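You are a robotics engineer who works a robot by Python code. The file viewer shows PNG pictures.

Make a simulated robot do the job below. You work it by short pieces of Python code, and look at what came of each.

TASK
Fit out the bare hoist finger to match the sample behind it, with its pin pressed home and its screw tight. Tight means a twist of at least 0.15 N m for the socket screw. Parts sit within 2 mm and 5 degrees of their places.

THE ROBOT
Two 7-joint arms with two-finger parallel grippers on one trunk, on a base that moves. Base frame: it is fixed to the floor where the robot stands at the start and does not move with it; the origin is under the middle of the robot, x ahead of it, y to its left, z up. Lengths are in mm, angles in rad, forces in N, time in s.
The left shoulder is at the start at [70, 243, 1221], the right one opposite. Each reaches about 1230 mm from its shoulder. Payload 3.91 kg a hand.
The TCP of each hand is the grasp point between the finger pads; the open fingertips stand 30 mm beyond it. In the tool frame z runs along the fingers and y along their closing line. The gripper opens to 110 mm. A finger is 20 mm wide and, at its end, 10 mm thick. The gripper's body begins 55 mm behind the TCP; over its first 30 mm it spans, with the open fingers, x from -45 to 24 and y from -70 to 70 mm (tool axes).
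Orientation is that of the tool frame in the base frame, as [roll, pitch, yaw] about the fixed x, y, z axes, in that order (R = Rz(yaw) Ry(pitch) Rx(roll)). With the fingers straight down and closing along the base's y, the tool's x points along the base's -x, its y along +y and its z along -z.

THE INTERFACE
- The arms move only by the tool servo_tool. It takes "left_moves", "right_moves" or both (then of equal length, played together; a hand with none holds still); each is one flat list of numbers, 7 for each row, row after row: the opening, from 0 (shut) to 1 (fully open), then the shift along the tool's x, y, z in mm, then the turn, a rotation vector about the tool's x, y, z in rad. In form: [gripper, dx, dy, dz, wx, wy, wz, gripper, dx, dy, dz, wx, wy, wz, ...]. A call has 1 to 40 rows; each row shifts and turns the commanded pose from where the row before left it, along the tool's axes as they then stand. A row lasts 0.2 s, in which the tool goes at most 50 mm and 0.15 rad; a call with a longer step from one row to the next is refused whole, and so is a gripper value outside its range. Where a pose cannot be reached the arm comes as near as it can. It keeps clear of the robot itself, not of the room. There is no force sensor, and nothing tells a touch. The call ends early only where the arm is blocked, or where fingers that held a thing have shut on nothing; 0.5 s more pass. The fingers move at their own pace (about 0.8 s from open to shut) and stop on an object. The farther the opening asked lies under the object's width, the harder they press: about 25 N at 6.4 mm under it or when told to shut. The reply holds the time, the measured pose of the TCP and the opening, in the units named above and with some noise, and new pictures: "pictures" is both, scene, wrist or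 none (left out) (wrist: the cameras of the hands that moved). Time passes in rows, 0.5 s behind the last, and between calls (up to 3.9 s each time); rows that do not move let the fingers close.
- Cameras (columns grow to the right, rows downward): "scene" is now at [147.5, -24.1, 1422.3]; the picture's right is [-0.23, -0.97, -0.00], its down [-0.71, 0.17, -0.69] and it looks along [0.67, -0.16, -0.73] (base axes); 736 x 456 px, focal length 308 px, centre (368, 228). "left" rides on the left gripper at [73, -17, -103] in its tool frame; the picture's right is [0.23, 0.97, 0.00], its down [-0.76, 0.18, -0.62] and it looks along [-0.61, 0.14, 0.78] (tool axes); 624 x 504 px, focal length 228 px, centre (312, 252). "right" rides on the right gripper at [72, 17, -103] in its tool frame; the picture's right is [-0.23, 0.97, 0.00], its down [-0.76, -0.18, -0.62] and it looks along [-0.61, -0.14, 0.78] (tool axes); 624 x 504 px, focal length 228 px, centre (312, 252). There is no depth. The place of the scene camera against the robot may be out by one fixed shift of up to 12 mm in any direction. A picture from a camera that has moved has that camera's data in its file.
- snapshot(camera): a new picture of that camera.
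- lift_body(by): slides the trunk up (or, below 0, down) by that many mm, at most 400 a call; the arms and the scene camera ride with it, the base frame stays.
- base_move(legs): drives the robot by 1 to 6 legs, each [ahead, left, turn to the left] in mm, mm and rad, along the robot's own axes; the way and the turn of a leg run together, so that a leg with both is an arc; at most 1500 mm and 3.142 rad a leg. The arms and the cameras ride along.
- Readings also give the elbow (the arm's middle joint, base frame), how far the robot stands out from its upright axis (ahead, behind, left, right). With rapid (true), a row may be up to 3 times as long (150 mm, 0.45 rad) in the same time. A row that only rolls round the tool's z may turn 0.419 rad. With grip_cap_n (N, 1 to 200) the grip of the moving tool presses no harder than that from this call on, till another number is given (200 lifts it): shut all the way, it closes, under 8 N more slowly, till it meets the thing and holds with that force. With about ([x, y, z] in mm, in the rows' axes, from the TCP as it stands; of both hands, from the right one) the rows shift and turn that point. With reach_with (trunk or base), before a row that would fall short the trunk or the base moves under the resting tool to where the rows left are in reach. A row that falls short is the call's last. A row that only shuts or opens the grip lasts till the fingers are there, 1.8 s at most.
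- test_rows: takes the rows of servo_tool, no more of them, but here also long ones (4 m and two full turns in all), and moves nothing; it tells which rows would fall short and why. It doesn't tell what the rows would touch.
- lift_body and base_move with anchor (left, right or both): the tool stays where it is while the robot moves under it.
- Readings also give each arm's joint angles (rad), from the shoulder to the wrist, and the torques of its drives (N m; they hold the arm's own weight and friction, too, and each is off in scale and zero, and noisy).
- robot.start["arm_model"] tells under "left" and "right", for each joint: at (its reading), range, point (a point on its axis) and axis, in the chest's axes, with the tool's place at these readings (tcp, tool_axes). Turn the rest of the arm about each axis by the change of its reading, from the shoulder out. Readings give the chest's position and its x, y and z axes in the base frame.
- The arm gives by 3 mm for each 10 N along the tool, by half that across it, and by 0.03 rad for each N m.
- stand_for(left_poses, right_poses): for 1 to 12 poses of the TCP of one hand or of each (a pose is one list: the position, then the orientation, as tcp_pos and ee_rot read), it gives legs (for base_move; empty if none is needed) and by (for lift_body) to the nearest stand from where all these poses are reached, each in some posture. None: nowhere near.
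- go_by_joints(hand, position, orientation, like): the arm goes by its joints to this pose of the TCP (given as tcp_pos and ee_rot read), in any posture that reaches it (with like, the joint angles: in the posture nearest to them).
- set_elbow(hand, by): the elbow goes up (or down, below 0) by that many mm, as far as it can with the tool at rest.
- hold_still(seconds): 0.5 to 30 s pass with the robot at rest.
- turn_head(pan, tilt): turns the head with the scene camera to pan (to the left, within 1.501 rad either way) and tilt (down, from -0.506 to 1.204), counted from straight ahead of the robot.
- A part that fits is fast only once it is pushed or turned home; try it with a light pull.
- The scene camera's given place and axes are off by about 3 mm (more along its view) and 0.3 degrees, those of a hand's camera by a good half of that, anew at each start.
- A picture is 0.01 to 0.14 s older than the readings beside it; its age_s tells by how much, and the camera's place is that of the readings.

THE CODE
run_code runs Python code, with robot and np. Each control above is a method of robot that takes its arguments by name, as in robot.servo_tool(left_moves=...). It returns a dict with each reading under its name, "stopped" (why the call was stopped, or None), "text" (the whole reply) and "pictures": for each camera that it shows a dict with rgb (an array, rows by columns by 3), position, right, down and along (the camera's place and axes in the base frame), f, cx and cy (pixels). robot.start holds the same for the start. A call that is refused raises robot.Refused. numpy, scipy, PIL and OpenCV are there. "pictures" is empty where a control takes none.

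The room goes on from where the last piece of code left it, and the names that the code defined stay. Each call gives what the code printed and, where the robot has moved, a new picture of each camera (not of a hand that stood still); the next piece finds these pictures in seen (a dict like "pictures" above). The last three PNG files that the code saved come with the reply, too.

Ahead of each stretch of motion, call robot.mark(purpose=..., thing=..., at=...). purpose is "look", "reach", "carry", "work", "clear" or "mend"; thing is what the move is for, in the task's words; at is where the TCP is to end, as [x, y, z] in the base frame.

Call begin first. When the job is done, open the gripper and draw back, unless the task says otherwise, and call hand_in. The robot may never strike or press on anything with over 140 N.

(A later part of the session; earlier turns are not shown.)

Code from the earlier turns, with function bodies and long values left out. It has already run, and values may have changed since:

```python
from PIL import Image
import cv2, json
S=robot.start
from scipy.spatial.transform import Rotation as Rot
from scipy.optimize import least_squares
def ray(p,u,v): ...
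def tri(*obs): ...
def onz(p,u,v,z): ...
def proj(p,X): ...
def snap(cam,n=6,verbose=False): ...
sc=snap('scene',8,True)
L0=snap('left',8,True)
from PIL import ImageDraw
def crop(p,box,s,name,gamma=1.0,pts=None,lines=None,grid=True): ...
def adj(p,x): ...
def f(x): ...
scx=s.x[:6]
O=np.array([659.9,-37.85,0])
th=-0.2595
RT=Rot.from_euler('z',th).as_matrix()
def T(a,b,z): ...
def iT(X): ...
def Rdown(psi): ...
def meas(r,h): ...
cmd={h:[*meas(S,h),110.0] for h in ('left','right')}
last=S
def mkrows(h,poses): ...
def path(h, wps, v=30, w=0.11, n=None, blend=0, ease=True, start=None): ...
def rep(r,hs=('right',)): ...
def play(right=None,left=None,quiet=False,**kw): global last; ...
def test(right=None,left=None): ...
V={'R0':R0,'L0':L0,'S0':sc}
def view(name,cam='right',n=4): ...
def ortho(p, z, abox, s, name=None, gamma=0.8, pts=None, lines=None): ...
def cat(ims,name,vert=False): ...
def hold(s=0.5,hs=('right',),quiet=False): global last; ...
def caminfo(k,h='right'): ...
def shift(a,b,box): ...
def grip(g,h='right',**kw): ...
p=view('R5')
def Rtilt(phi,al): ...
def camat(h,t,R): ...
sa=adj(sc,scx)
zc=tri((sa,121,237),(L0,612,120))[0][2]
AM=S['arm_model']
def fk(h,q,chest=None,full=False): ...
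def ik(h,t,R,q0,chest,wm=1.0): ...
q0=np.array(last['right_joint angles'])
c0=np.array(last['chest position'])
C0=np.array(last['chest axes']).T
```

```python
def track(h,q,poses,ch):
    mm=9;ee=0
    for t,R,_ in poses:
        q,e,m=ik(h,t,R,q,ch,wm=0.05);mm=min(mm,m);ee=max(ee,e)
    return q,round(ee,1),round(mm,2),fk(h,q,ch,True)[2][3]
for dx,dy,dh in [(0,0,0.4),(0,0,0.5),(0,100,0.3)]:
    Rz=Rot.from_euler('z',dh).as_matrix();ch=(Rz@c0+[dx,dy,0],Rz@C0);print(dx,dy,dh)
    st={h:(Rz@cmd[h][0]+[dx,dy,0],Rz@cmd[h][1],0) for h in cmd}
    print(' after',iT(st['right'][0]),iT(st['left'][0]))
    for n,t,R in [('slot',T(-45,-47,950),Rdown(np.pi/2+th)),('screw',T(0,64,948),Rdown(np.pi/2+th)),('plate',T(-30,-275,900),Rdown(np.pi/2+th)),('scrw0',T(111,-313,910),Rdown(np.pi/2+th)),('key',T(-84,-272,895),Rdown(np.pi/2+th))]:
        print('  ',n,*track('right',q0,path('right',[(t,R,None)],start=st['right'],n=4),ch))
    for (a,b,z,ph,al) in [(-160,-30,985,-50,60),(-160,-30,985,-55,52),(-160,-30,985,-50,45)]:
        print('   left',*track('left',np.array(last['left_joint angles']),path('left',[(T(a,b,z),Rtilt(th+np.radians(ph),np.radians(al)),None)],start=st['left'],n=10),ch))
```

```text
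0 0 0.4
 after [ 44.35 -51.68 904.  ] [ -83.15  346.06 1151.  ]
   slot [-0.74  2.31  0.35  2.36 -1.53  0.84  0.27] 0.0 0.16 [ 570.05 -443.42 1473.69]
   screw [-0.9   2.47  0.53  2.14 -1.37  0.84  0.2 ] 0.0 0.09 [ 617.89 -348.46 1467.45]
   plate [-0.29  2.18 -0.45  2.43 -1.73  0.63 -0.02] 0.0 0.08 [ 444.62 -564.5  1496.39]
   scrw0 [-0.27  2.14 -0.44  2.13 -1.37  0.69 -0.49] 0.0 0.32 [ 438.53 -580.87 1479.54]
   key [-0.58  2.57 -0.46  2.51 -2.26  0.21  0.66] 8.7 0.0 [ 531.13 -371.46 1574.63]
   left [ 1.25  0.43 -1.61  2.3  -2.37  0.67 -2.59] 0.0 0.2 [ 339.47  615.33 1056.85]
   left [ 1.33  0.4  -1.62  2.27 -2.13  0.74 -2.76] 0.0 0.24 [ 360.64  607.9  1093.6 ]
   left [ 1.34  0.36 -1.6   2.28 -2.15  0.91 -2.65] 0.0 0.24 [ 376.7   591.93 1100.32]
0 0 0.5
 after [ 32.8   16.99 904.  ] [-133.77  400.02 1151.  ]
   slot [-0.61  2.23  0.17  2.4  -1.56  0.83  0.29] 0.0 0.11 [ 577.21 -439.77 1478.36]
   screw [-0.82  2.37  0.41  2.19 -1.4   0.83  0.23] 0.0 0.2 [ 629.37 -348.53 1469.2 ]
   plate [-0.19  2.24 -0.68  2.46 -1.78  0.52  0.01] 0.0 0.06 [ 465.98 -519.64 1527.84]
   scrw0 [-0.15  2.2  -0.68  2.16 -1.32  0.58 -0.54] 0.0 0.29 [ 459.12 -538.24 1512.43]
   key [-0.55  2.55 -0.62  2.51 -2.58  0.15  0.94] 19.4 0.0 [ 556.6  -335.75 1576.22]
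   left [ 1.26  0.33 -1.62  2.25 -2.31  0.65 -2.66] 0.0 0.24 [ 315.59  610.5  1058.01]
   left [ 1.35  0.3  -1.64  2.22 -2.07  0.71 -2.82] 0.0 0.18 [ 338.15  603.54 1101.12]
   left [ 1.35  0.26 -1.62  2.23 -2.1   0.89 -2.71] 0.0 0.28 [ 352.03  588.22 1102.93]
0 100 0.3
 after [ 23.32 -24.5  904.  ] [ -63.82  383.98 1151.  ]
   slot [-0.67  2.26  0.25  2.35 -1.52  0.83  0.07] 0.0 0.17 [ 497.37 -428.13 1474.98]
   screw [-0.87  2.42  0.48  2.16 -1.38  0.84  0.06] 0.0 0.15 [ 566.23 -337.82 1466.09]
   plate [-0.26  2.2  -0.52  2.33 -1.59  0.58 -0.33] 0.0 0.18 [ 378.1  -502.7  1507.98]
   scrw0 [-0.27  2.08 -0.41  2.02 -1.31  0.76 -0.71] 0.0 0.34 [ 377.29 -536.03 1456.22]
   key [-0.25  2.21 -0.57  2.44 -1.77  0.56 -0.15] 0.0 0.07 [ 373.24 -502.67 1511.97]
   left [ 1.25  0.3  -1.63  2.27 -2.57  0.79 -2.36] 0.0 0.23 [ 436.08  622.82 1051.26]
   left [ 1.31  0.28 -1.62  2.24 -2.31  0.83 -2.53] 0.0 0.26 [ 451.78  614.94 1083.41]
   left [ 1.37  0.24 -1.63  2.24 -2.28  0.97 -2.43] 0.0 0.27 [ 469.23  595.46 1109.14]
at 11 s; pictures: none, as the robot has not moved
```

```python
def RTax(ax,deg): return Rot.from_rotvec(RT[:,'abz'.index(ax)]*np.radians(deg)).as_matrix()
Rk=RTax('b',30)@Rdown(np.pi/2+th);Ru=RTax('b',-60)@Rdown(np.pi/2+th);print(RT.T@Rk[:,2],RT.T@Ru[:,2])
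for dx,dy,dh in [(0,280,0),(-60,280,0)]:
    Rz=Rot.from_euler('z',dh).as_matrix();ch=(Rz@c0+[dx,dy,0],Rz@C0);print(dx,dy,dh)
    st={h:(Rz@cmd[h][0]+[dx,dy,0],Rz@cmd[h][1],0) for h in cmd}
    print(' after',iT(st['right'][0]),iT(st['left'][0]))
    for n,t,R in [('slot',T(-45,-47,950),Rdown(np.pi/2+th)),('screw',T(0,64,948),Rdown(np.pi/2+th)),('screwhi',T(0,64,1000),Rdown(np.pi/2+th)),('key',T(-72,-272,895),Rk)]+[('use%d'%az,T(0,64,966)+RTax('z',az)@RT@[-22,-45,0],RTax('z',az)@Ru) for az in (0,40,80,130)]:
        print('  ',n,*track('right',q0,path('right',[(t,R,None)],start=st['right'],n=8),ch))
    for (a,b,z,ph,al) in [(-160,-30,985,-55,52),(-160,-30,985,-60,50),(-160,-30,985,-65,48)]:
        t,R=T(a,b,z),Rtilt(th+np.radians(ph),np.radians(al));c=camat('left',t,R)
        print('   left',*track('left',np.array(last['left_joint angles']),path('left',[(t,R,None)],start=st['left'],n=10),ch))
        print('        ',iT(c['position']),np.round(proj(c,[T(-15,-50,900),T(0,0,916),T(0,64,916),T(0,64,970),T(185,-50,900)])).tolist())
```

```text
[-0.5  -0.   -0.87] [ 0.87 -0.   -0.5 ]
0 280 0
 after [-50.55 -56.87 904.  ] [ -13.09  359.12 1151.  ]
   slot [-0.78  2.26  0.38  2.18 -1.42  0.89 -0.36] 0.0 0.24 [ 346.11 -370.01 1448.27]
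   screw [-0.96  2.44  0.59  2.04 -1.34  0.9  -0.29] 0.0 0.13 [ 437.87 -295.52 1440.87]
   screwhi [-0.89  2.41  0.62  2.05 -1.28  0.98 -0.33] 0.0 0.16 [ 414.77 -306.44 1460.36]
   key [-0.7   2.04  0.08  1.91 -1.04  1.27 -1.03] 0.0 0.26 [ 259.   -441.95 1387.47]
   use0 [-0.9   2.57  0.29  2.41 -2.86  1.29  0.97] 1.6 0.0 [ 454.64 -246.33 1478.53]
   use40 [-1.15  1.88  0.76  2.28 -2.86  0.52 -0.19] 16.2 0.0 [ 256.32 -468.07 1274.02]
   use80 [-1.15  1.97  0.74  2.01 -0.35  0.32 -3.  ] 4.8 0.0 [ 295.26 -450.09 1290.83]
   use130 [-1.15  2.18  0.86  1.85 -0.52  0.99 -3.  ] 115.1 0.0 [ 385.57 -388.62 1334.2 ]
   left [ 1.36  0.19 -1.65  2.14 -2.51  0.95 -2.18] 0.0 0.35 [ 597.33  591.91 1105.42]
         [-247.18   63.99  991.71] [[412.0, 183.0], [468.0, 200.0], [569.0, 196.0], [557.0, 267.0], [462.0, 224.0]]
   left [ 1.36  0.2  -1.64  2.12 -2.4   0.91 -2.32] 0.0 0.35 [ 597.17  595.97 1107.18]
         [-238.5    70.96  996.13] [[423.0, 186.0], [483.0, 201.0], [595.0, 191.0], [585.0, 270.0], [482.0, 229.0]]
   left [ 1.37  0.21 -1.62  2.1  -2.27  0.88 -2.47] 0.0 0.35 [ 597.36  597.97 1109.34]
         [-229.2    76.99 1000.55] [[434.0, 188.0], [498.0, 200.0], [625.0, 184.0], [619.0, 270.0], [505.0, 233.0]]
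-60 280 0
 after [-108.54  -72.27  904.  ] [ -71.08  343.72 1151.  ]
   slot [-0.86  2.31  0.45  2.04 -1.34  0.91 -0.45] 0.0 0.24 [ 318.   -350.65 1441.49]
   screw [-1.01  2.48  0.62  1.89 -1.26  0.92 -0.4 ] 0.0 0.08 [ 401.3  -274.99 1430.67]
   screwhi [-0.94  2.46  0.65  1.9  -1.21  0.99 -0.42] 0.0 0.11 [ 381.18 -284.63 1451.4 ]
   key [-0.84  2.11  0.21  1.78 -0.97  1.28 -1.08] 0.0 0.26 [ 249.15 -420.23 1384.94]
   use0 [-1.05  2.35  0.55  2.29 -2.84  1.27  0.65] 0.0 0.02 [ 370.15 -331.61 1389.65]
   use40 [-1.15  1.99  0.76  2.16 -2.86  0.46 -0.12] 15.6 0.0 [ 244.64 -445.02 1295.4 ]
   use80 [-1.15  2.07  0.74  1.89 -0.28  0.35 -3.  ] 18.4 0.0 [ 279.48 -424.04 1310.51]
   use130 [-1.15  2.26  0.85  1.73 -0.48  1.01 -3.  ] 132.7 0.0 [ 356.53 -360.11 1347.61]
   left [ 1.36  0.22 -1.62  2.04 -2.42  0.87 -2.3 ] 0.0 0.35 [ 535.7   607.19 1108.06]
         [-247.18   63.99  991.71] [[412.0, 183.0], [468.0, 200.0], [569.0, 196.0], [557.0, 267.0], [462.0, 224.0]]
   left [ 1.37  0.23 -1.61  2.02 -2.3   0.84 -2.46] 0.0 0.35 [ 535.87  609.39 1110.5 ]
         [-238.5    70.96  996.13] [[423.0, 186.0], [483.0, 201.0], [595.0, 191.0], [585.0, 270.0], [482.0, 229.0]]
   left [ 1.37  0.23 -1.6   2.   -2.16  0.82 -2.62] 0.0 0.35 [ 536.08  609.71 1111.74]
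         [-229.2    76.99 1000.55] [[434.0, 188.0], [498.0, 200.0], [625.0, 184.0], [619.0, 270.0], [505.0, 233.0]]
at 11 s; pictures: none, as the robot has not moved
```

```python
robot.mark(purpose='carry',thing='green tip',at=T(-40,-47,950).tolist())
r=play(right=path('right',[(T(21,-327,975),Rdown(np.pi/2+th),None)],v=20))
p=view('R6');caminfo('R6');print(shift('R5','R6',(283,195,330,235)))
robot.mark(purpose='look',thing='floor to the left of the base',at=T(21,-327,975).tolist())
r=robot.turn_head(pan=1.0,tilt=1.15);print(r['stopped'])
```

```text
right t 12.9 T [  19.84 -326.49  979.1 ] err(T) [-1.16  0.51  4.1 ] rot mrad [2.   1.59 1.71] open 29.0
   q [-0.64  2.33  0.26  2.22 -1.33  0.83 -0.4 ] tau [27.91 22.54 10.77 -2.51 -0.14  0.33 -0.18] elbow [322.8, -626.5, 1503.5] chest [11.3, -1.9, 1220.5]
R6 [ 630.9 -292.5 1082.9] [  73.43   16.31 -107.9 ] [[-0.2255, 0.9743, 0.0012], [-0.7644, -0.1761, -0.6203], [-0.6042, -0.1408, 0.7843]]
[ 0.05 -0.74]
None
at 15 s; pictures: scene, right
```

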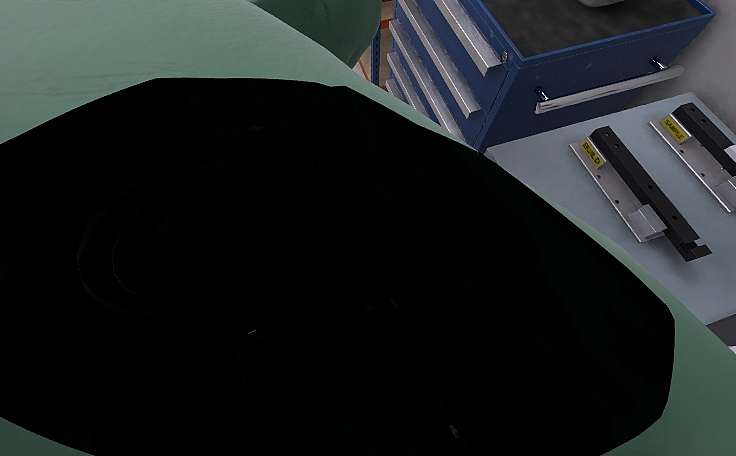

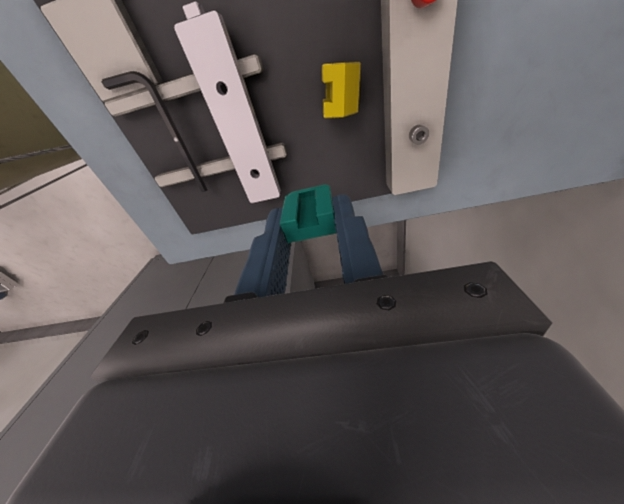

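```python
view('S3','scene',3)
robot.mark(purpose='carry',thing='green tip',at=T(-40,-47,950).tolist())
r=robot.turn_head(pan=-0.62,tilt=0.75)
b0=r['robot x, y, heading'];m0={h:meas(r,h) for h in cmd}
r=robot.base_move(legs=[[-20,290,0]]);print(r['text']);last=r
b1=r['robot x, y, heading'];Rz=Rot.from_euler('z',b1[2]-b0[2]).as_matrix()
for h in cmd:
    cmd[h][0]=Rz@(cmd[h][0]-[b0[0],b0[1],0])+[b1[0],b1[1],0];cmd[h][1]=Rz@cmd[h][1]
hold(0.5,('left','right'))
view('R7');view('L7','left');view('S7','scene')
```

```text
time_s: 19.5
left_tcp_pos: [721.3, 320.0, 1152.2]
left_ee_rot: [3.14, -0.002, 3.135]
left_opening: 110.1
left_joint angles: [1.689, 0.553, -1.48, 1.812, -1.442, 1.693, -1.871]
left_joint torques: [34.2, -2.37, 21.1, -1.79, 0.07, 0.06, 0.33]
left_elbow: [530.3, 785.9, 1284.3]
right_tcp_pos: [575.3, -69.8, 979.9]
right_ee_rot: [-3.141, -0.002, 1.308]
right_opening: 29.0
right_joint angles: [-0.637, 2.325, 0.262, 2.222, -1.333, 0.831, -0.405]
right_joint torques: [28.67, 21.47, 9.59, -4.33, -0.21, 0.21, 0.06]
right_elbow: [299.7, -341.8, 1504.9]
trunk travel left (down, up): [-666.0, 274.0]
robot x, y, heading: [-16.6, 294.4, -0.001]
stands out: [794.0, 270.0, 573.0, 731.0]
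chest position: [-6.5, 290.4, 1220.9]
chest axes: [[0.9999, -0.0056, -0.0093], [0.0056, 1.0, 0.001], [0.0093, -0.001, 1.0]]
head pan, tilt: [-0.62, 0.75]
left t 20.0 T [ -32.45  361.11 1152.4 ] err(T) [ 1.53 -7.19  1.4 ] rot mrad [-0.76  2.9  -9.19] open 110.1
   q [ 1.69  0.56 -1.48  1.81 -1.44  1.69 -1.87] tau [32.74 -2.65 21.29 -1.51  0.09 -0.08  0.3 ] elbow [530.3, 785.9, 1284.3] chest [-6.5, 288.7, 1221.0]
right t 20.0 T [-73.09 -54.01 978.6 ] err(T) [-1.77 -6.79  3.6 ] rot mrad [ 2.    0.59 -4.3 ] open 29.0
   q [-0.64  2.33  0.26  2.22 -1.33  0.83 -0.4 ] tau [27.21 22.02  9.71 -2.69 -0.19  0.18 -0.11] elbow [301.3, -340.8, 1503.5] chest [-6.5, 288.7, 1221.0]
at 20 s; pictures: scene, right, left
```

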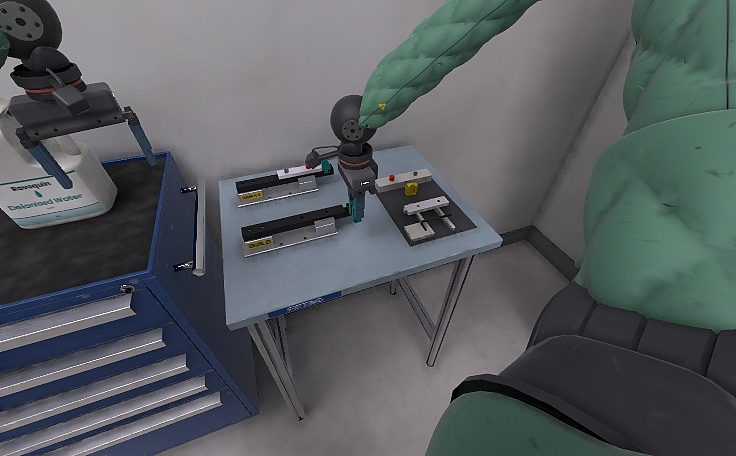

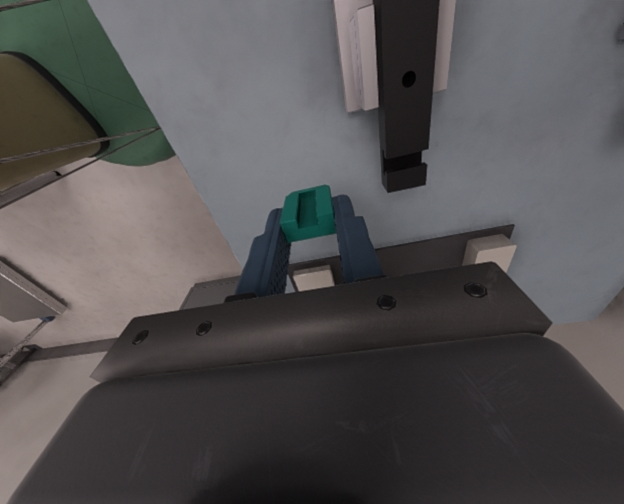

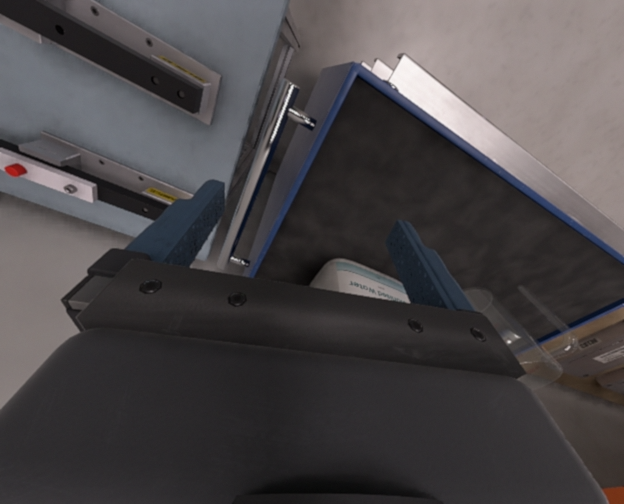

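```python
def sync(h='right'):
    p,R=meas(last,h);cmd[h][0]=p;cmd[h][1]=R
sync('left');sync('right')
ortho(V['R7'],908,(-35,35,-85,85),7,'a.png',0.5)
crop(V['R7'],(370,130,440,200),14,'b.png',0.5)
print(tri((V['R7'],408.3,78.5),(L0,190+392/5,246/5)))
tL,RL=T(-165,-25,985),Rtilt(th+np.radians(-53),np.radians(54));c=camat('left',tL,RL)
print(iT(c['position']),np.round(proj(c,[T(-60,-50,900),T(-60,-50,945),T(-15,-50,900),T(-15,-50,945),T(0,0,916),T(0,0,945),T(0,64,916),T(0,64,970)])).tolist())
pl=path('left',[(T(-120,170,1100),Rtilt(th+np.radians(-20),np.radians(27)),None),(tL,RL,None)],blend=3)
print(len(pl));test(left=pl)
print(track('left',np.array(last['left_joint angles']),pl,None))
```

```text
(array([659.73, -38.01, 904.92]), [0.16, 0.16])
[-255.5    66.01  987.27] [[388.0, 166.0], [378.0, 212.0], [407.0, 181.0], [399.0, 222.0], [459.0, 199.0], [454.0, 228.0], [552.0, 198.0], [538.0, 265.0]]
17
every row is in reach
(array([ 1.37,  0.2 , -1.66,  2.12, -2.57,  0.93, -2.13]), np.float64(0.0), np.float64(0.29), array([ 581.3 ,  601.61, 1108.61]))
at 20 s; pictures: scene, a.png, b.png
```

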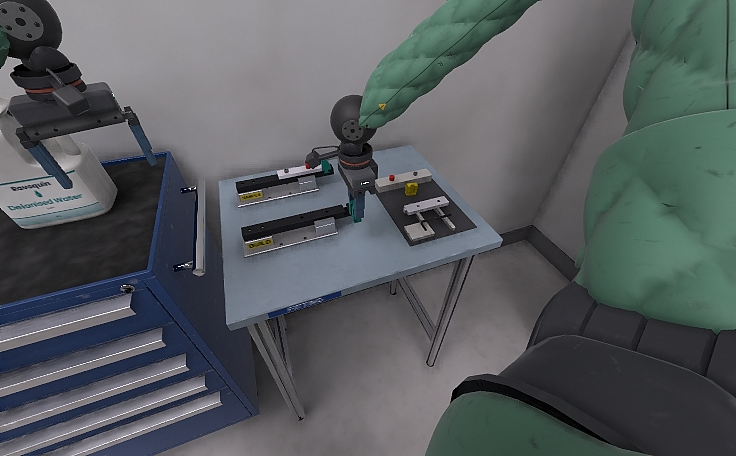

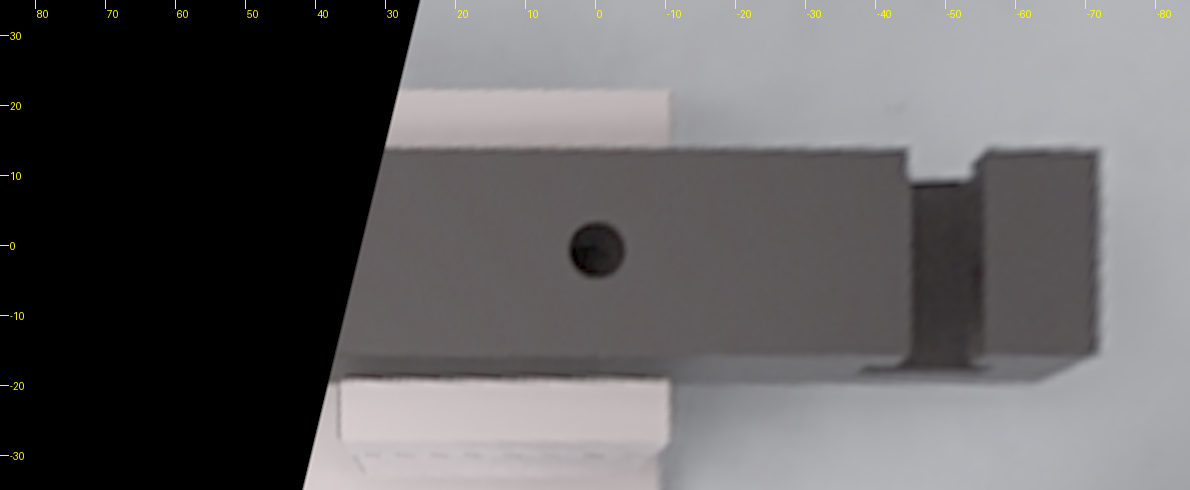

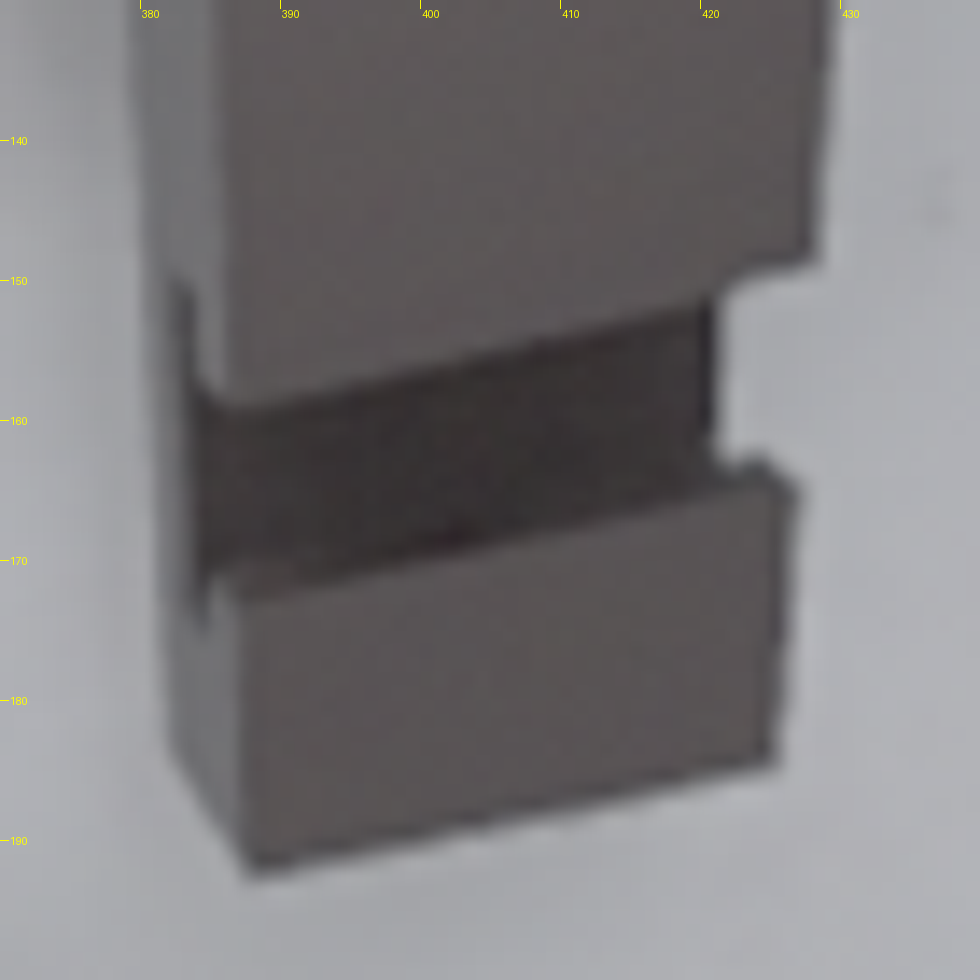

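```python
RW=Rdown(np.pi/2+th)
pr=path('right',[(T(-44,-48,951),RW,None)],n=8);pr=pr+[pr[-1]]*(len(pl)-8)
test(left=pl,right=pr)
robot.mark(purpose='look',thing='foot of the green tip and the slot of the hoist finger',at=tL.tolist())
r=play(left=pl,right=pr)
hold(0.5,('left','right'))
view('R8');view('L8','left',6)
crop(V['L8'],(360,150,450,235),12,'a.png',0.6)
crop(V['R8'],(270,150,410,250),8,'b.png',0.6)
```

```text
every row is in reach
right t 24.3 T [-42.61 -47.99 950.9 ] err(T) [ 1.39  0.01 -0.1 ] rot mrad [ 2.    0.59 -3.3 ] open 29.0
   q [-0.75  2.31  0.34  2.15 -1.37  0.85 -0.4 ] tau [30.93 18.7  10.29 -1.89 -0.04  0.11  0.08] elbow [328.5, -344.2, 1470.5] chest [-7.0, 286.8, 1220.0]
left t 24.3 T [-164.31  -26.08  983.  ] err(T) [ 0.69 -1.08 -2.  ] rot mrad [4.05 0.4  2.83] open 110.1
   q [ 1.37  0.2  -1.66  2.14 -2.58  0.95 -2.12] tau [29.4  -3.29 20.33  2.68 -0.56 -0.25  0.28] elbow [579.4, 603.4, 1114.3] chest [-7.0, 286.8, 1220.0]
left t 24.8 T [-164.28  -26.18  983.  ] err(T) [ 0.72 -1.18 -2.  ] rot mrad [4.05 0.4  2.83] open 110.1
   q [ 1.37  0.2  -1.66  2.14 -2.58  0.95 -2.12] tau [29.07 -3.22 20.38  2.94 -0.59 -0.28  0.32] elbow [579.4, 603.4, 1114.3] chest [-7.0, 286.8, 1220.0]
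right t 24.8 T [-42.61 -47.99 950.9 ] err(T) [ 1.39  0.01 -0.1 ] rot mrad [ 2.    0.59 -3.3 ] open 29.0
   q [-0.75  2.31  0.34  2.15 -1.37  0.85 -0.4 ] tau [31.5  19.79 10.6  -2.57 -0.31  0.22  0.03] elbow [328.5, -344.2, 1470.5] chest [-7.0, 286.8, 1220.0]
at 25 s; pictures: scene, right, left, a.png, b.png
```

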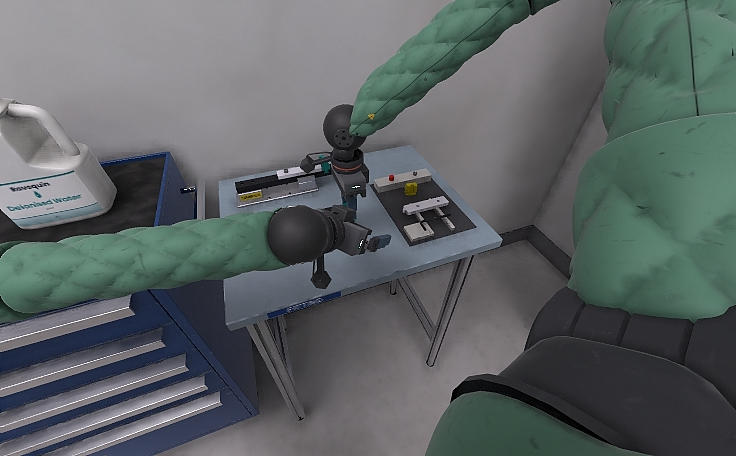

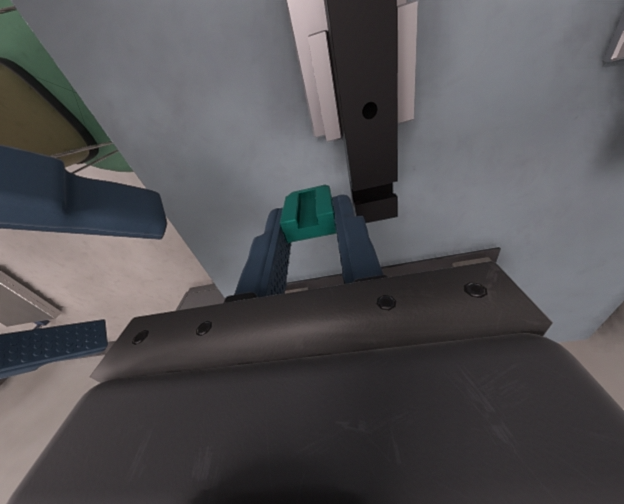

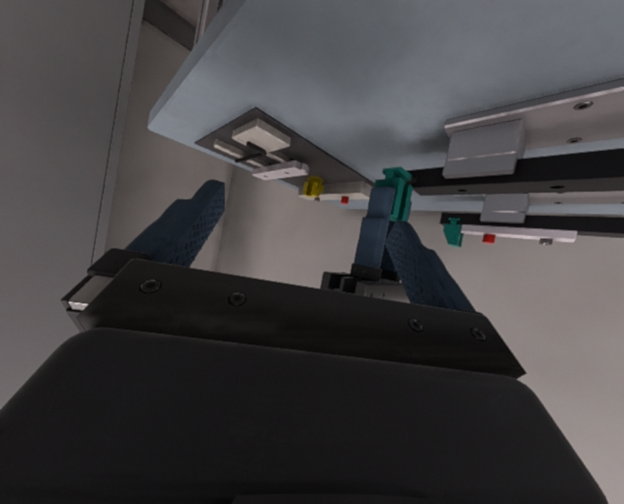

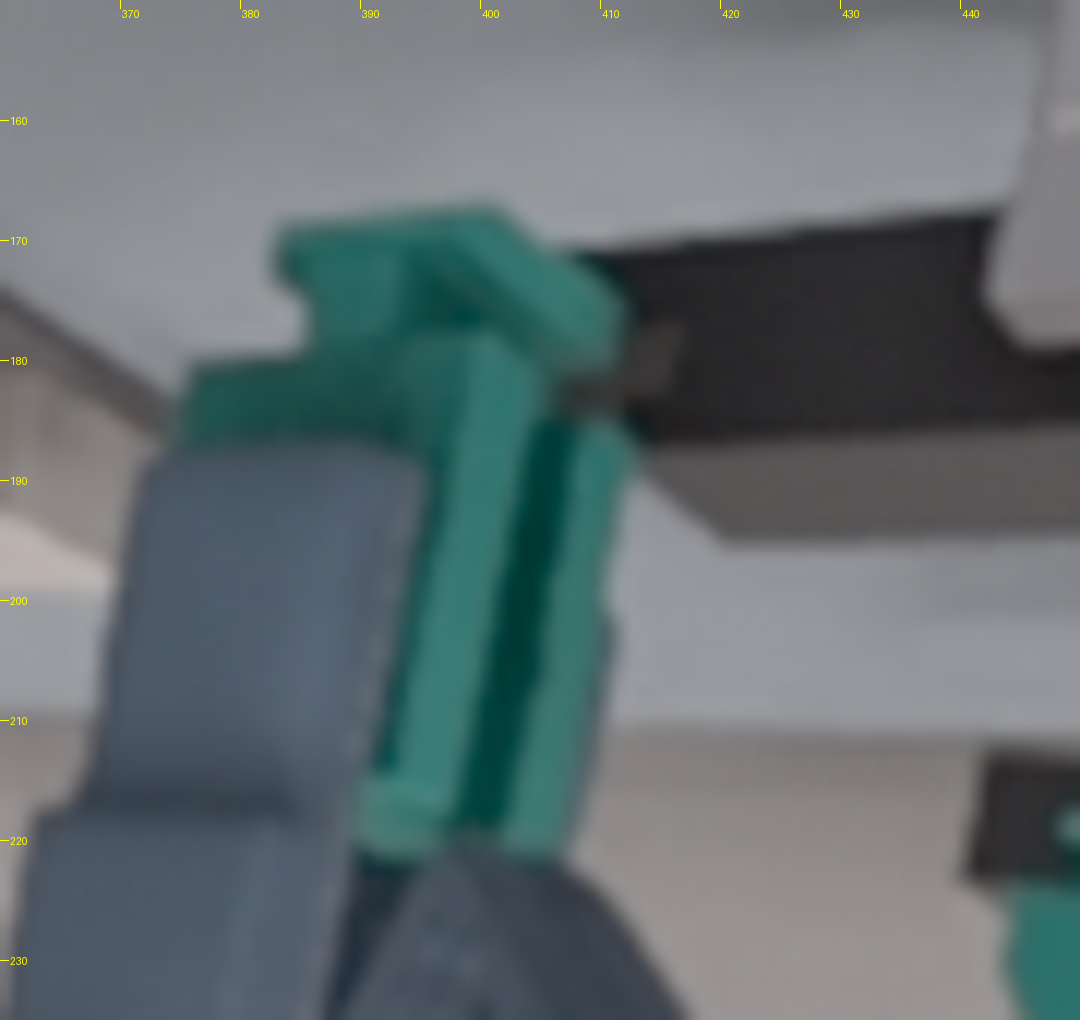

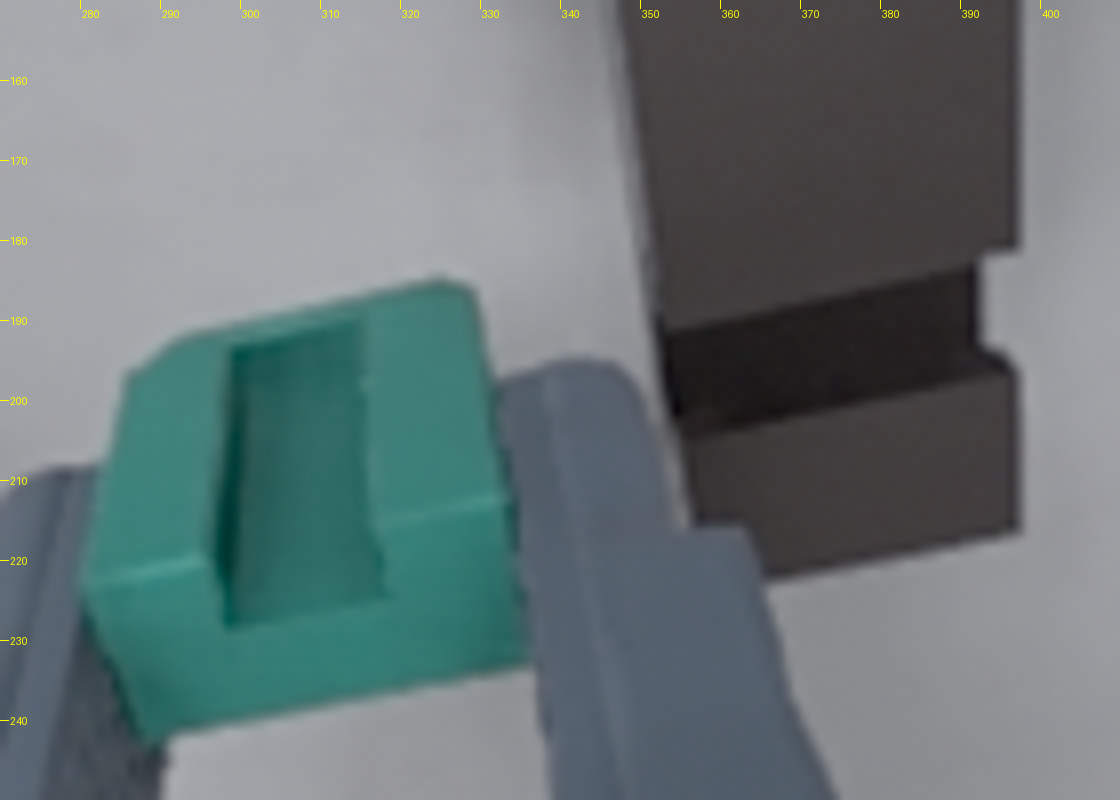

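```python
def plane(p,ax,val,box,s,name=None,gamma=0.6,lines=None,gain=1):
    # ax 'a': horizontal axis b (right=-b); ax 'b': horizontal axis a (right=-a); vertical z
    h0,h1,z0,z1=box
    hh=h1-(np.arange(int((h1-h0)*s))+.5)/s;zz=z1-(np.arange(int((z1-z0)*s))+.5)/s
    H,Z=np.meshgrid(hh,zz);F=np.full_like(H,val)
    W=np.stack([F,H,Z] if ax=='a' else [H,F,Z],-1)@RT.T+O
    uv=(proj(p,W)-0.5).astype(np.float32)
    im=cv2.remap(np.array(p['rgb'],np.float32),uv[...,0],uv[...,1],cv2.INTER_LANCZOS4)
    im=Image.fromarray((np.clip(gain*im/255,0,1)**gamma*255).astype(np.uint8));d=ImageDraw.Draw(im)
    st=2 if s>=14 else 5 if s>=6 else 10
    for b in range(int(np.ceil(h0/st))*st,int(h1),st): d.line([((h1-b)*s,0),((h1-b)*s,8)],fill='yellow');d.text(((h1-b)*s-8,8),str(b),fill='yellow')
    for a in range(int(np.ceil(z0/st))*st,int(z1),st): d.line([(0,(z1-a)*s),(8,(z1-a)*s)],fill='yellow');d.text((10,(z1-a)*s-5),str(a),fill='yellow')
    for Ln in (lines or []): d.line([((h1-w[0])*s,(z1-w[1])*s) for w in Ln],fill='magenta')
    if name: im.save(name)
    return im
L8=V['L8']
cat([plane(L8,'a',-57.6,(-68,-18,888,955),12,gain=1.5),plane(L8,'a',-15,(-75,-25,880,947),12,gain=1.5)],'a.png')
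plane(L8,'a',185,(-80,100,880,955),7,'b.png',gain=1.3)
cat([ortho(V[k],907,(-25,25,-80,15),10,gamma=0.5) for k in ('R7','R8')],'c.png',True)
```

```text
at 25 s; pictures: a.png, b.png, c.png
```

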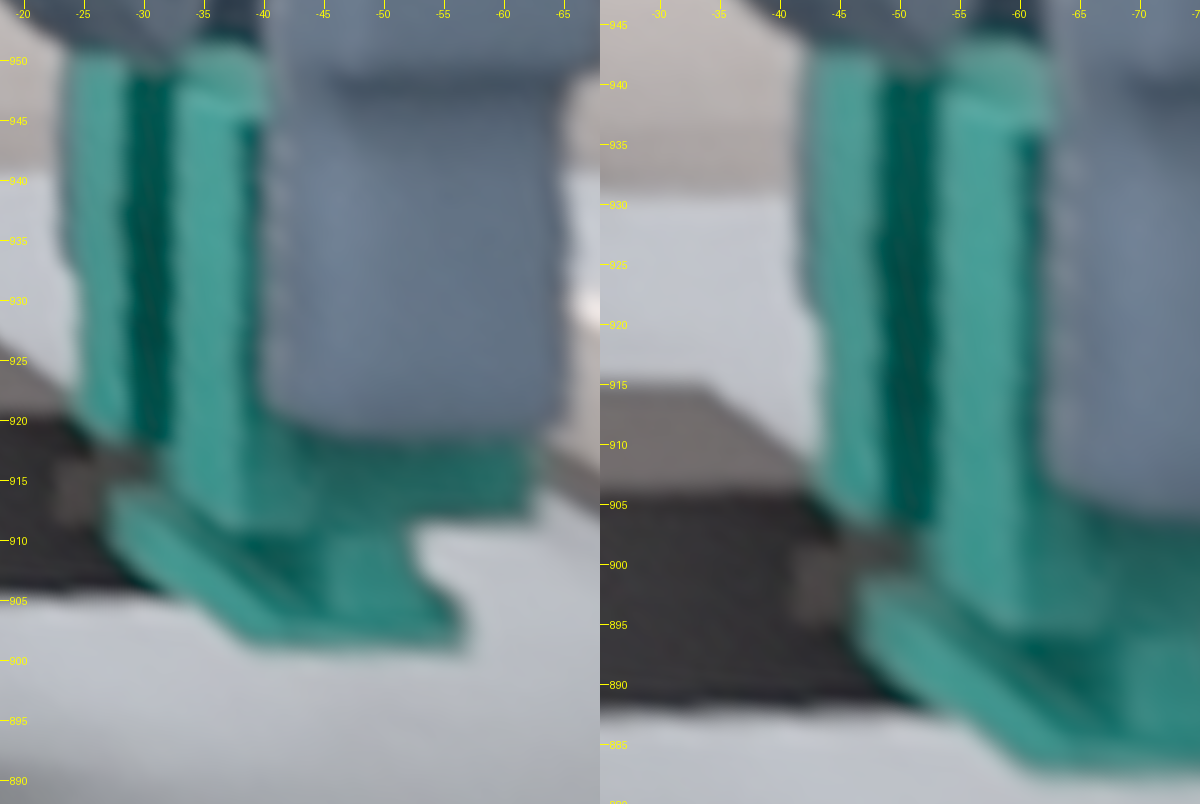

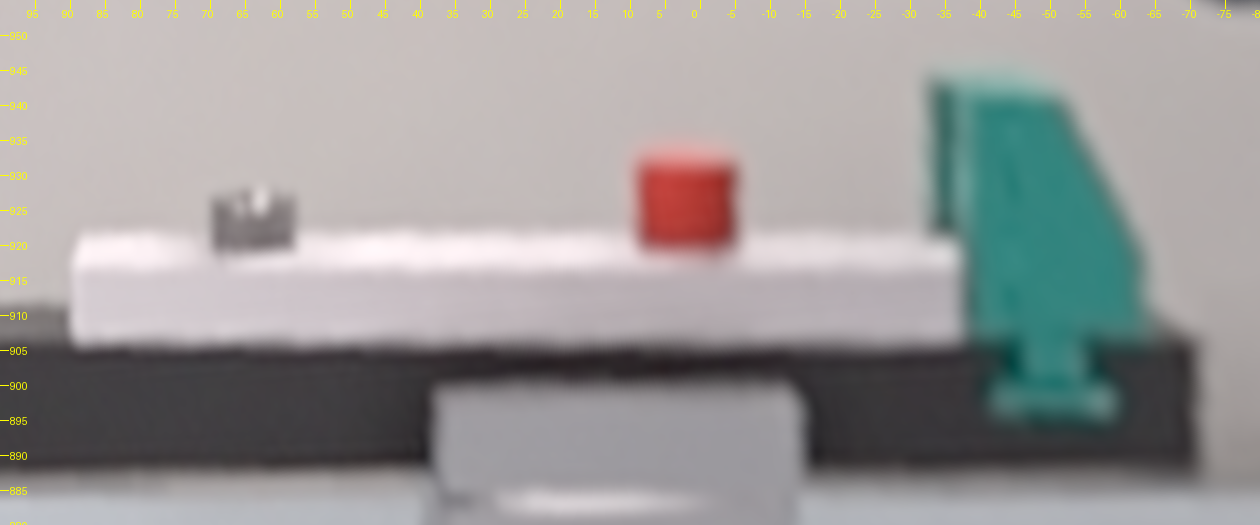

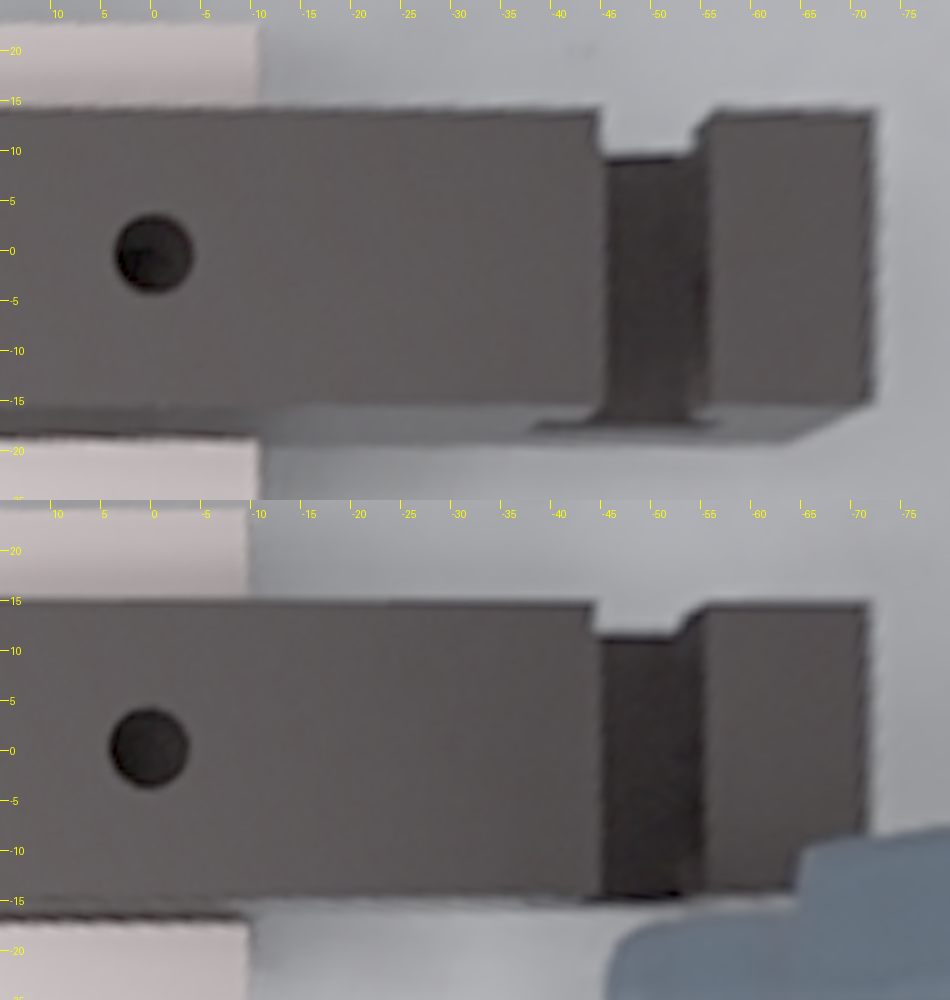

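```python
from scipy.ndimage import map_coordinates, gaussian_filter1d
def edge_at(p,uv0,uv1,rng=2.0,gam=1.0):
    # subpixel offset of an edge along the normal of the picture segment
    d=uv1-uv0;Ln=np.linalg.norm(d);n=np.array([-d[1],d[0]])/Ln
    ts=np.linspace(0,1,max(3,int(Ln*2)));ss=np.arange(-rng-2,rng+2.01,0.1)
    P=uv0+ts[:,None,None]*d+ss[None,:,None]*n-0.5
    im=np.array(p['rgb'],np.float32)
    pr=cv2.remap(im,P[...,0].astype(np.float32),P[...,1].astype(np.float32),cv2.INTER_CUBIC).clip(0,255)
    pr=((pr/255)**gam*255).mean(0)
    g=np.linalg.norm(gaussian_filter1d(pr,3,axis=0,order=1),axis=1)*10
    m=np.abs(ss)<=rng;i=np.argmax(g*m)
    if abs(ss[i])>rng-0.15: return None
    lo=hi=i
    while lo>0 and g[lo-1]>0.5*g[i] and g[lo-1]<=g[lo]: lo-=1
    while hi<len(g)-1 and g[hi+1]>0.5*g[i] and g[hi+1]<=g[hi]: hi+=1
    w=g[lo:hi+1]-0.5*g[i];s=(ss[lo:hi+1]*w).sum()/w.sum()
    return (uv0+uv1)/2+s*n,g[i]
def fitedges(model,x0,sig,rng=2.0,it=3,seg=6,ming=1.5,verbose=True,cams=None):
    # model(x)-> list of (viewname,label,A,B) with A,B in table coords; x0 dict, sig dict of prior sigmas
    ks=list(sig);x=dict(x0)
    cam=cams or (lambda x,k:V[k])
    for _ in range(it):
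        E=model(x);ob=[]
        for j,(k,lab,A,B) in enumerate(E):
            uv=proj(cam(x,k),np.array([T(*A),T(*B)]));n=max(1,int(round(np.linalg.norm(uv[1]-uv[0])/seg)))
            for i in range(n):
                a,b=uv[0]+(uv[1]-uv[0])*i/n,uv[0]+(uv[1]-uv[0])*(i+1)/n
                if min(*a,*b)<3 or max(a[0],b[0])>V[k]['rgb'].shape[1]-3: continue
                e=edge_at(V[k],a,b,rng)
                if e is not None and e[1]>ming: ob.append((j,e[0]))
        J=np.array([o[0] for o in ob]);Q=np.array([o[1] for o in ob])
        def res(v):
            y=dict(x0);y.update(zip(ks,v));E=model(y);cc={k:cam(y,k) for k in set(e[0] for e in E)}
            U=np.array([proj(cc[k],np.array([A,B],float)@RT.T+O) for k,l,A,B in E])[J]
            d=U[:,1]-U[:,0];n=np.stack([-d[:,1],d[:,0]],1)/np.linalg.norm(d,axis=1)[:,None]
            return np.r_[((Q-U[:,0])*n).sum(1)/0.25,[(y[k]-x0[k])/sig[k] for k in ks]]
        s=least_squares(res,[x[k] for k in ks],loss='soft_l1',x_scale=[sig[k] for k in ks]);x.update(zip(ks,s.x));rng=max(1.3,rng*0.7)
    sd=np.sqrt(np.diag(np.linalg.inv(s.jac.T@s.jac)));r=s.fun[:len(J)]*0.25
    if verbose:
        print(' '.join('%s=%.2f(%.2f)'%(k,x[k],e) for k,e in zip(ks,sd)),'| rms %.2f n %d'%(np.sqrt((r**2).mean()),len(r)))
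        if verbose>1:
            labs=[(E[j][0],E[j][1]) for j in J]
            print('  ',' '.join('%s.%s:%.2f/%d'%(*l,r[[m==l for m in labs]].mean(),labs.count(l)) for l in dict.fromkeys(labs)))
    return x
def overlay(model,x,k,box,s,name=None,gamma=0.6):
    return crop(V[k],box,s,name,gamma,lines=[[T(*A),T(*B)] for kk,l,A,B in model(x) if kk==k])
def place(x,pre):
    R=Rot.from_rotvec(np.array([x.get(pre+k,0) for k in ('ra','rb','rz')])/1000).as_matrix();t=np.array([x[pre+k] for k in 'abz'])
    return lambda *v:t+R@np.array(v,float)
def circ(k,lab,F,c,r,a0=0,a1=360,n=12):
    an=np.radians(np.linspace(a0,a1,n+1));r=r/np.cos((an[1]-an[0])/2)**(2/3)
    P=[F(c[0]+r*np.cos(a),c[1]+r*np.sin(a),c[2]) for a in an]
    return [(k,lab,P[i],P[i+1]) for i in range(n)]
def finger_m(x,k):
    F=place(x,'f');w=x['fw']/2;E=[]
    if k[0]=='R':
        E+=[(k,'far',F(w,-42,0),F(w,40,0)),(k,'far2',F(w,-70,0),F(w,-58,0)),(k,'s1',F(-10,x['sc']+x['sw']/2,0),F(9,x['sc']+x['sw']/2,0)),(k,'s2',F(-10,x['sc']-x['sw']/2,0),F(9,x['sc']-x['sw']/2,0)),(k,'end',F(-6,x['fe'],0),F(13,x['fe'],0)),(k,'nb',F(-w,-38,-x['fh']),F(-w,-22,-x['fh']))]
        if k=='R7': E+=[(k,'nt',F(-w,-42,0),F(-w,-18,0))]
        E+=circ(k,'hole',F,(0,0,0),x['hr'])
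    else:
        E+=[(k,'nt',F(-w,-40,0),F(-w,85,0)),(k,'far',F(w,-42,0),F(w,-10,0)),(k,'nb',F(-w,-40,-x['fh']),F(-w,-18,-x['fh'])),(k,'s1',F(-10,x['sc']+x['sw']/2,0),F(12,x['sc']+x['sw']/2,0))]
        E+=circ(k,'hole',F,(0,0,0),x['hr'],n=8)
    return E
def tip_m(x,k):
    # origin: middle of the groove face at shoulder height
    F=place(x,'t');w=x['tw']/2;H=x['th'];E=[]
    if k[0]=='R':
        E+=[(k,'topn',F(-w,-1,H),F(-w,-12,H)),(k,'topf',F(w,-1,H),F(w,-12,H)),(k,'topo',F(-13,-x['tt'],H),F(13,-x['tt'],H)),(k,'gr',F(-4,-x['gd'],H),F(4,-x['gd'],H)),
            (k,'vn',F(-w,0,2),F(-w,0,H-2)),(k,'vf',F(w,0,2),F(w,0,H-2))]
    else:
        E+=[(k,'vn',F(-w,0,2),F(-w,0,H-2)),(k,'vf',F(w,0,2),F(w,0,10)),(k,'sh',F(-w,-23,0),F(-w,-16,0)),(k,'vo',F(-w,-x['tb'],1),F(-w,-x['tb'],6)),
            (k,'fb',F(-w,-17,-x['ft']),F(-w,-6,-x['ft'])),(k,'fs',F(-10,-x['tb']/2+x['fl'],-x['ft']),F(9,-x['tb']/2+x['fl'],-x['ft'])),(k,'b1',F(-14,0,0),F(-7,0,0)),(k,'b2',F(7,0,0),F(14,0,0))]
    return E
x0=dict(fa=0,fb=0,fz=906,frz=0,fw=30,fh=18,sc=-50.2,sw=11,fe=-72,hr=4,ta=-42.6,tb=24,tz=911,tra=0,trb=0,trz=0,tw=30,th=35,tt=14,gd=6,ft=10.5,fl=8)
```

```text
at 25 s; pictures: none, as the robot has not moved
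```

```python
def tip_m(x,k):
    F=place(x,'t');w=x['tw']/2;H=x['th'];E=[];B=x['tB']
    if k[0]=='R':
        E+=[(k,'topn',F(-w,-1,H),F(-w,-12,H)),(k,'topf',F(w,-1,H),F(w,-12,H)),(k,'topo',F(-13,-x['tt'],H),F(13,-x['tt'],H)),(k,'gr',F(-4,-x['gd'],H),F(4,-x['gd'],H)),
            (k,'vn',F(-w,0,2),F(-w,0,H-2)),(k,'vf',F(w,0,2),F(w,0,H-2)),(k,'fs',F(-9,-B/2+x['fl'],-x['ft']),F(9,-B/2+x['fl'],-x['ft']))]
    else:
        E+=[(k,'vn',F(-w,0,2),F(-w,0,H-2)),(k,'vf',F(w,0,2),F(w,0,10)),(k,'sh',F(-w,-23,0),F(-w,-16,0)),(k,'vo',F(-w,-B,1),F(-w,-B,6)),
            (k,'fb',F(-w,-17,-x['ft2']),F(-w,-6,-x['ft2'])),(k,'fs',F(-10,-B/2+x['fl'],-x['ft']),F(9,-B/2+x['fl'],-x['ft'])),(k,'b1',F(-13,0,-x['dsh']),F(-7,0,-x['dsh'])),(k,'b2',F(7,0,-x['dsh']),F(13,0,-x['dsh']))]
    return E
x0.update(tB=24,tb=-38.3,ft2=10.5,dsh=0,La=0,Lb=0,Lz=0)
def cams(x,k):
    if k[0]=='L': return adj(V[k],np.r_[RT@[x['La'],x['Lb'],x['Lz']],0,0,0])
    return V[k]
xf=fitedges(lambda x:finger_m(x,'R7')+finger_m(x,'R8'),x0,dict(fa=3,fb=3,fz=3,frz=10,fw=1,fh=1,sc=1,sw=1,fe=1,hr=1),verbose=2)
mod=lambda x:finger_m(x,'R8')+finger_m(x,'L8')+tip_m(x,'R8')+tip_m(x,'L8')
sg=dict(fa=3,fb=3,fz=3,frz=10,fw=1,fh=1,sc=1,sw=1,fe=1,hr=1,ta=3,tb=3,tz=3,tra=20,trb=5,trz=10,tw=1,th=2,tt=1,gd=1,ft=1,fl=1,tB=1,ft2=1,dsh=1,La=1.5,Lb=1.5,Lz=0.01)
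x8=fitedges(mod,x0,sg,verbose=2,cams=cams)
overlay(mod,x8,'L8',(360,155,475,230),10,'a.png');overlay(mod,x8,'R8',(270,150,410,250),8,'b.png')
plane(L8,'b',-38.3,(-75,-5,892,950),14,'c.png',gain=1.5)
```

```text
fa=1.39(0.09) fb=-0.96(0.06) fz=900.92(0.31) frz=-3.28(0.89) fw=31.05(0.08) fh=19.81(0.55) sc=-52.33(0.12) sw=10.97(0.12) fe=-75.08(0.18) hr=4.24(0.04) | rms 0.17 n 117
   R7.far:-0.16/23 R7.far2:0.01/2 R7.s1:-0.14/4 R7.s2:-0.16/4 R7.end:-0.17/4 R7.nb:-0.02/4 R7.nt:0.10/6 R7.hole:-0.04/12 R8.far:0.10/29 R8.far2:0.04/2 R8.s1:0.12/5 R8.s2:0.17/4 R8.end:0.19/4 R8.nb:-0.26/2 R8.hole:0.04/12
fa=0.28(0.10) fb=-0.01(0.09) fz=906.40(0.49) frz=-2.68(0.95) fw=30.29(0.13) fh=18.73(0.19) sc=-50.63(0.19) sw=10.64(0.12) fe=-72.63(0.27) hr=4.11(0.04) ta=-42.92(0.16) tb=-37.64(0.42) tz=910.95(0.58) tra=4.84(8.88) trb=0.94(4.19) trz=8.10(9.13) tw=27.27(0.21) th=39.76(0.91) tt=12.70(0.54) gd=6.00(1.00) ft=12.47(0.57) fl=8.65(0.48) tB=24.76(0.41) ft2=10.42(0.31) dsh=0.75(0.38) La=0.86(1.43) Lb=0.17(0.38) Lz=0.00(0.01) | rms 0.19 n 140
   R8.far:-0.00/29 R8.far2:-0.08/2 R8.s1:0.01/5 R8.s2:-0.00/5 R8.end:0.01/4 R8.nb:0.07/4 R8.hole:0.01/12 L8.nt:-0.04/32 L8.far:-0.00/5 L8.nb:-0.02/4 L8.s1:-0.00/2 L8.hole:-0.10/8 R8.topn:0.12/1 R8.topf:0.25/2 R8.topo:-0.02/2 R8.vn:-0.12/2 R8.vf:-0.11/4 R8.fs:0.01/2 L8.vn:0.02/7 L8.vf:-1.06/1 L8.sh:0.06/1 L8.vo:0.07/1 L8.fb:0.00/2 L8.fs:-0.07/1 L8.b1:0.15/1 L8.b2:-0.25/1
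at 25 s; pictures: a.png, b.png, c.png
```

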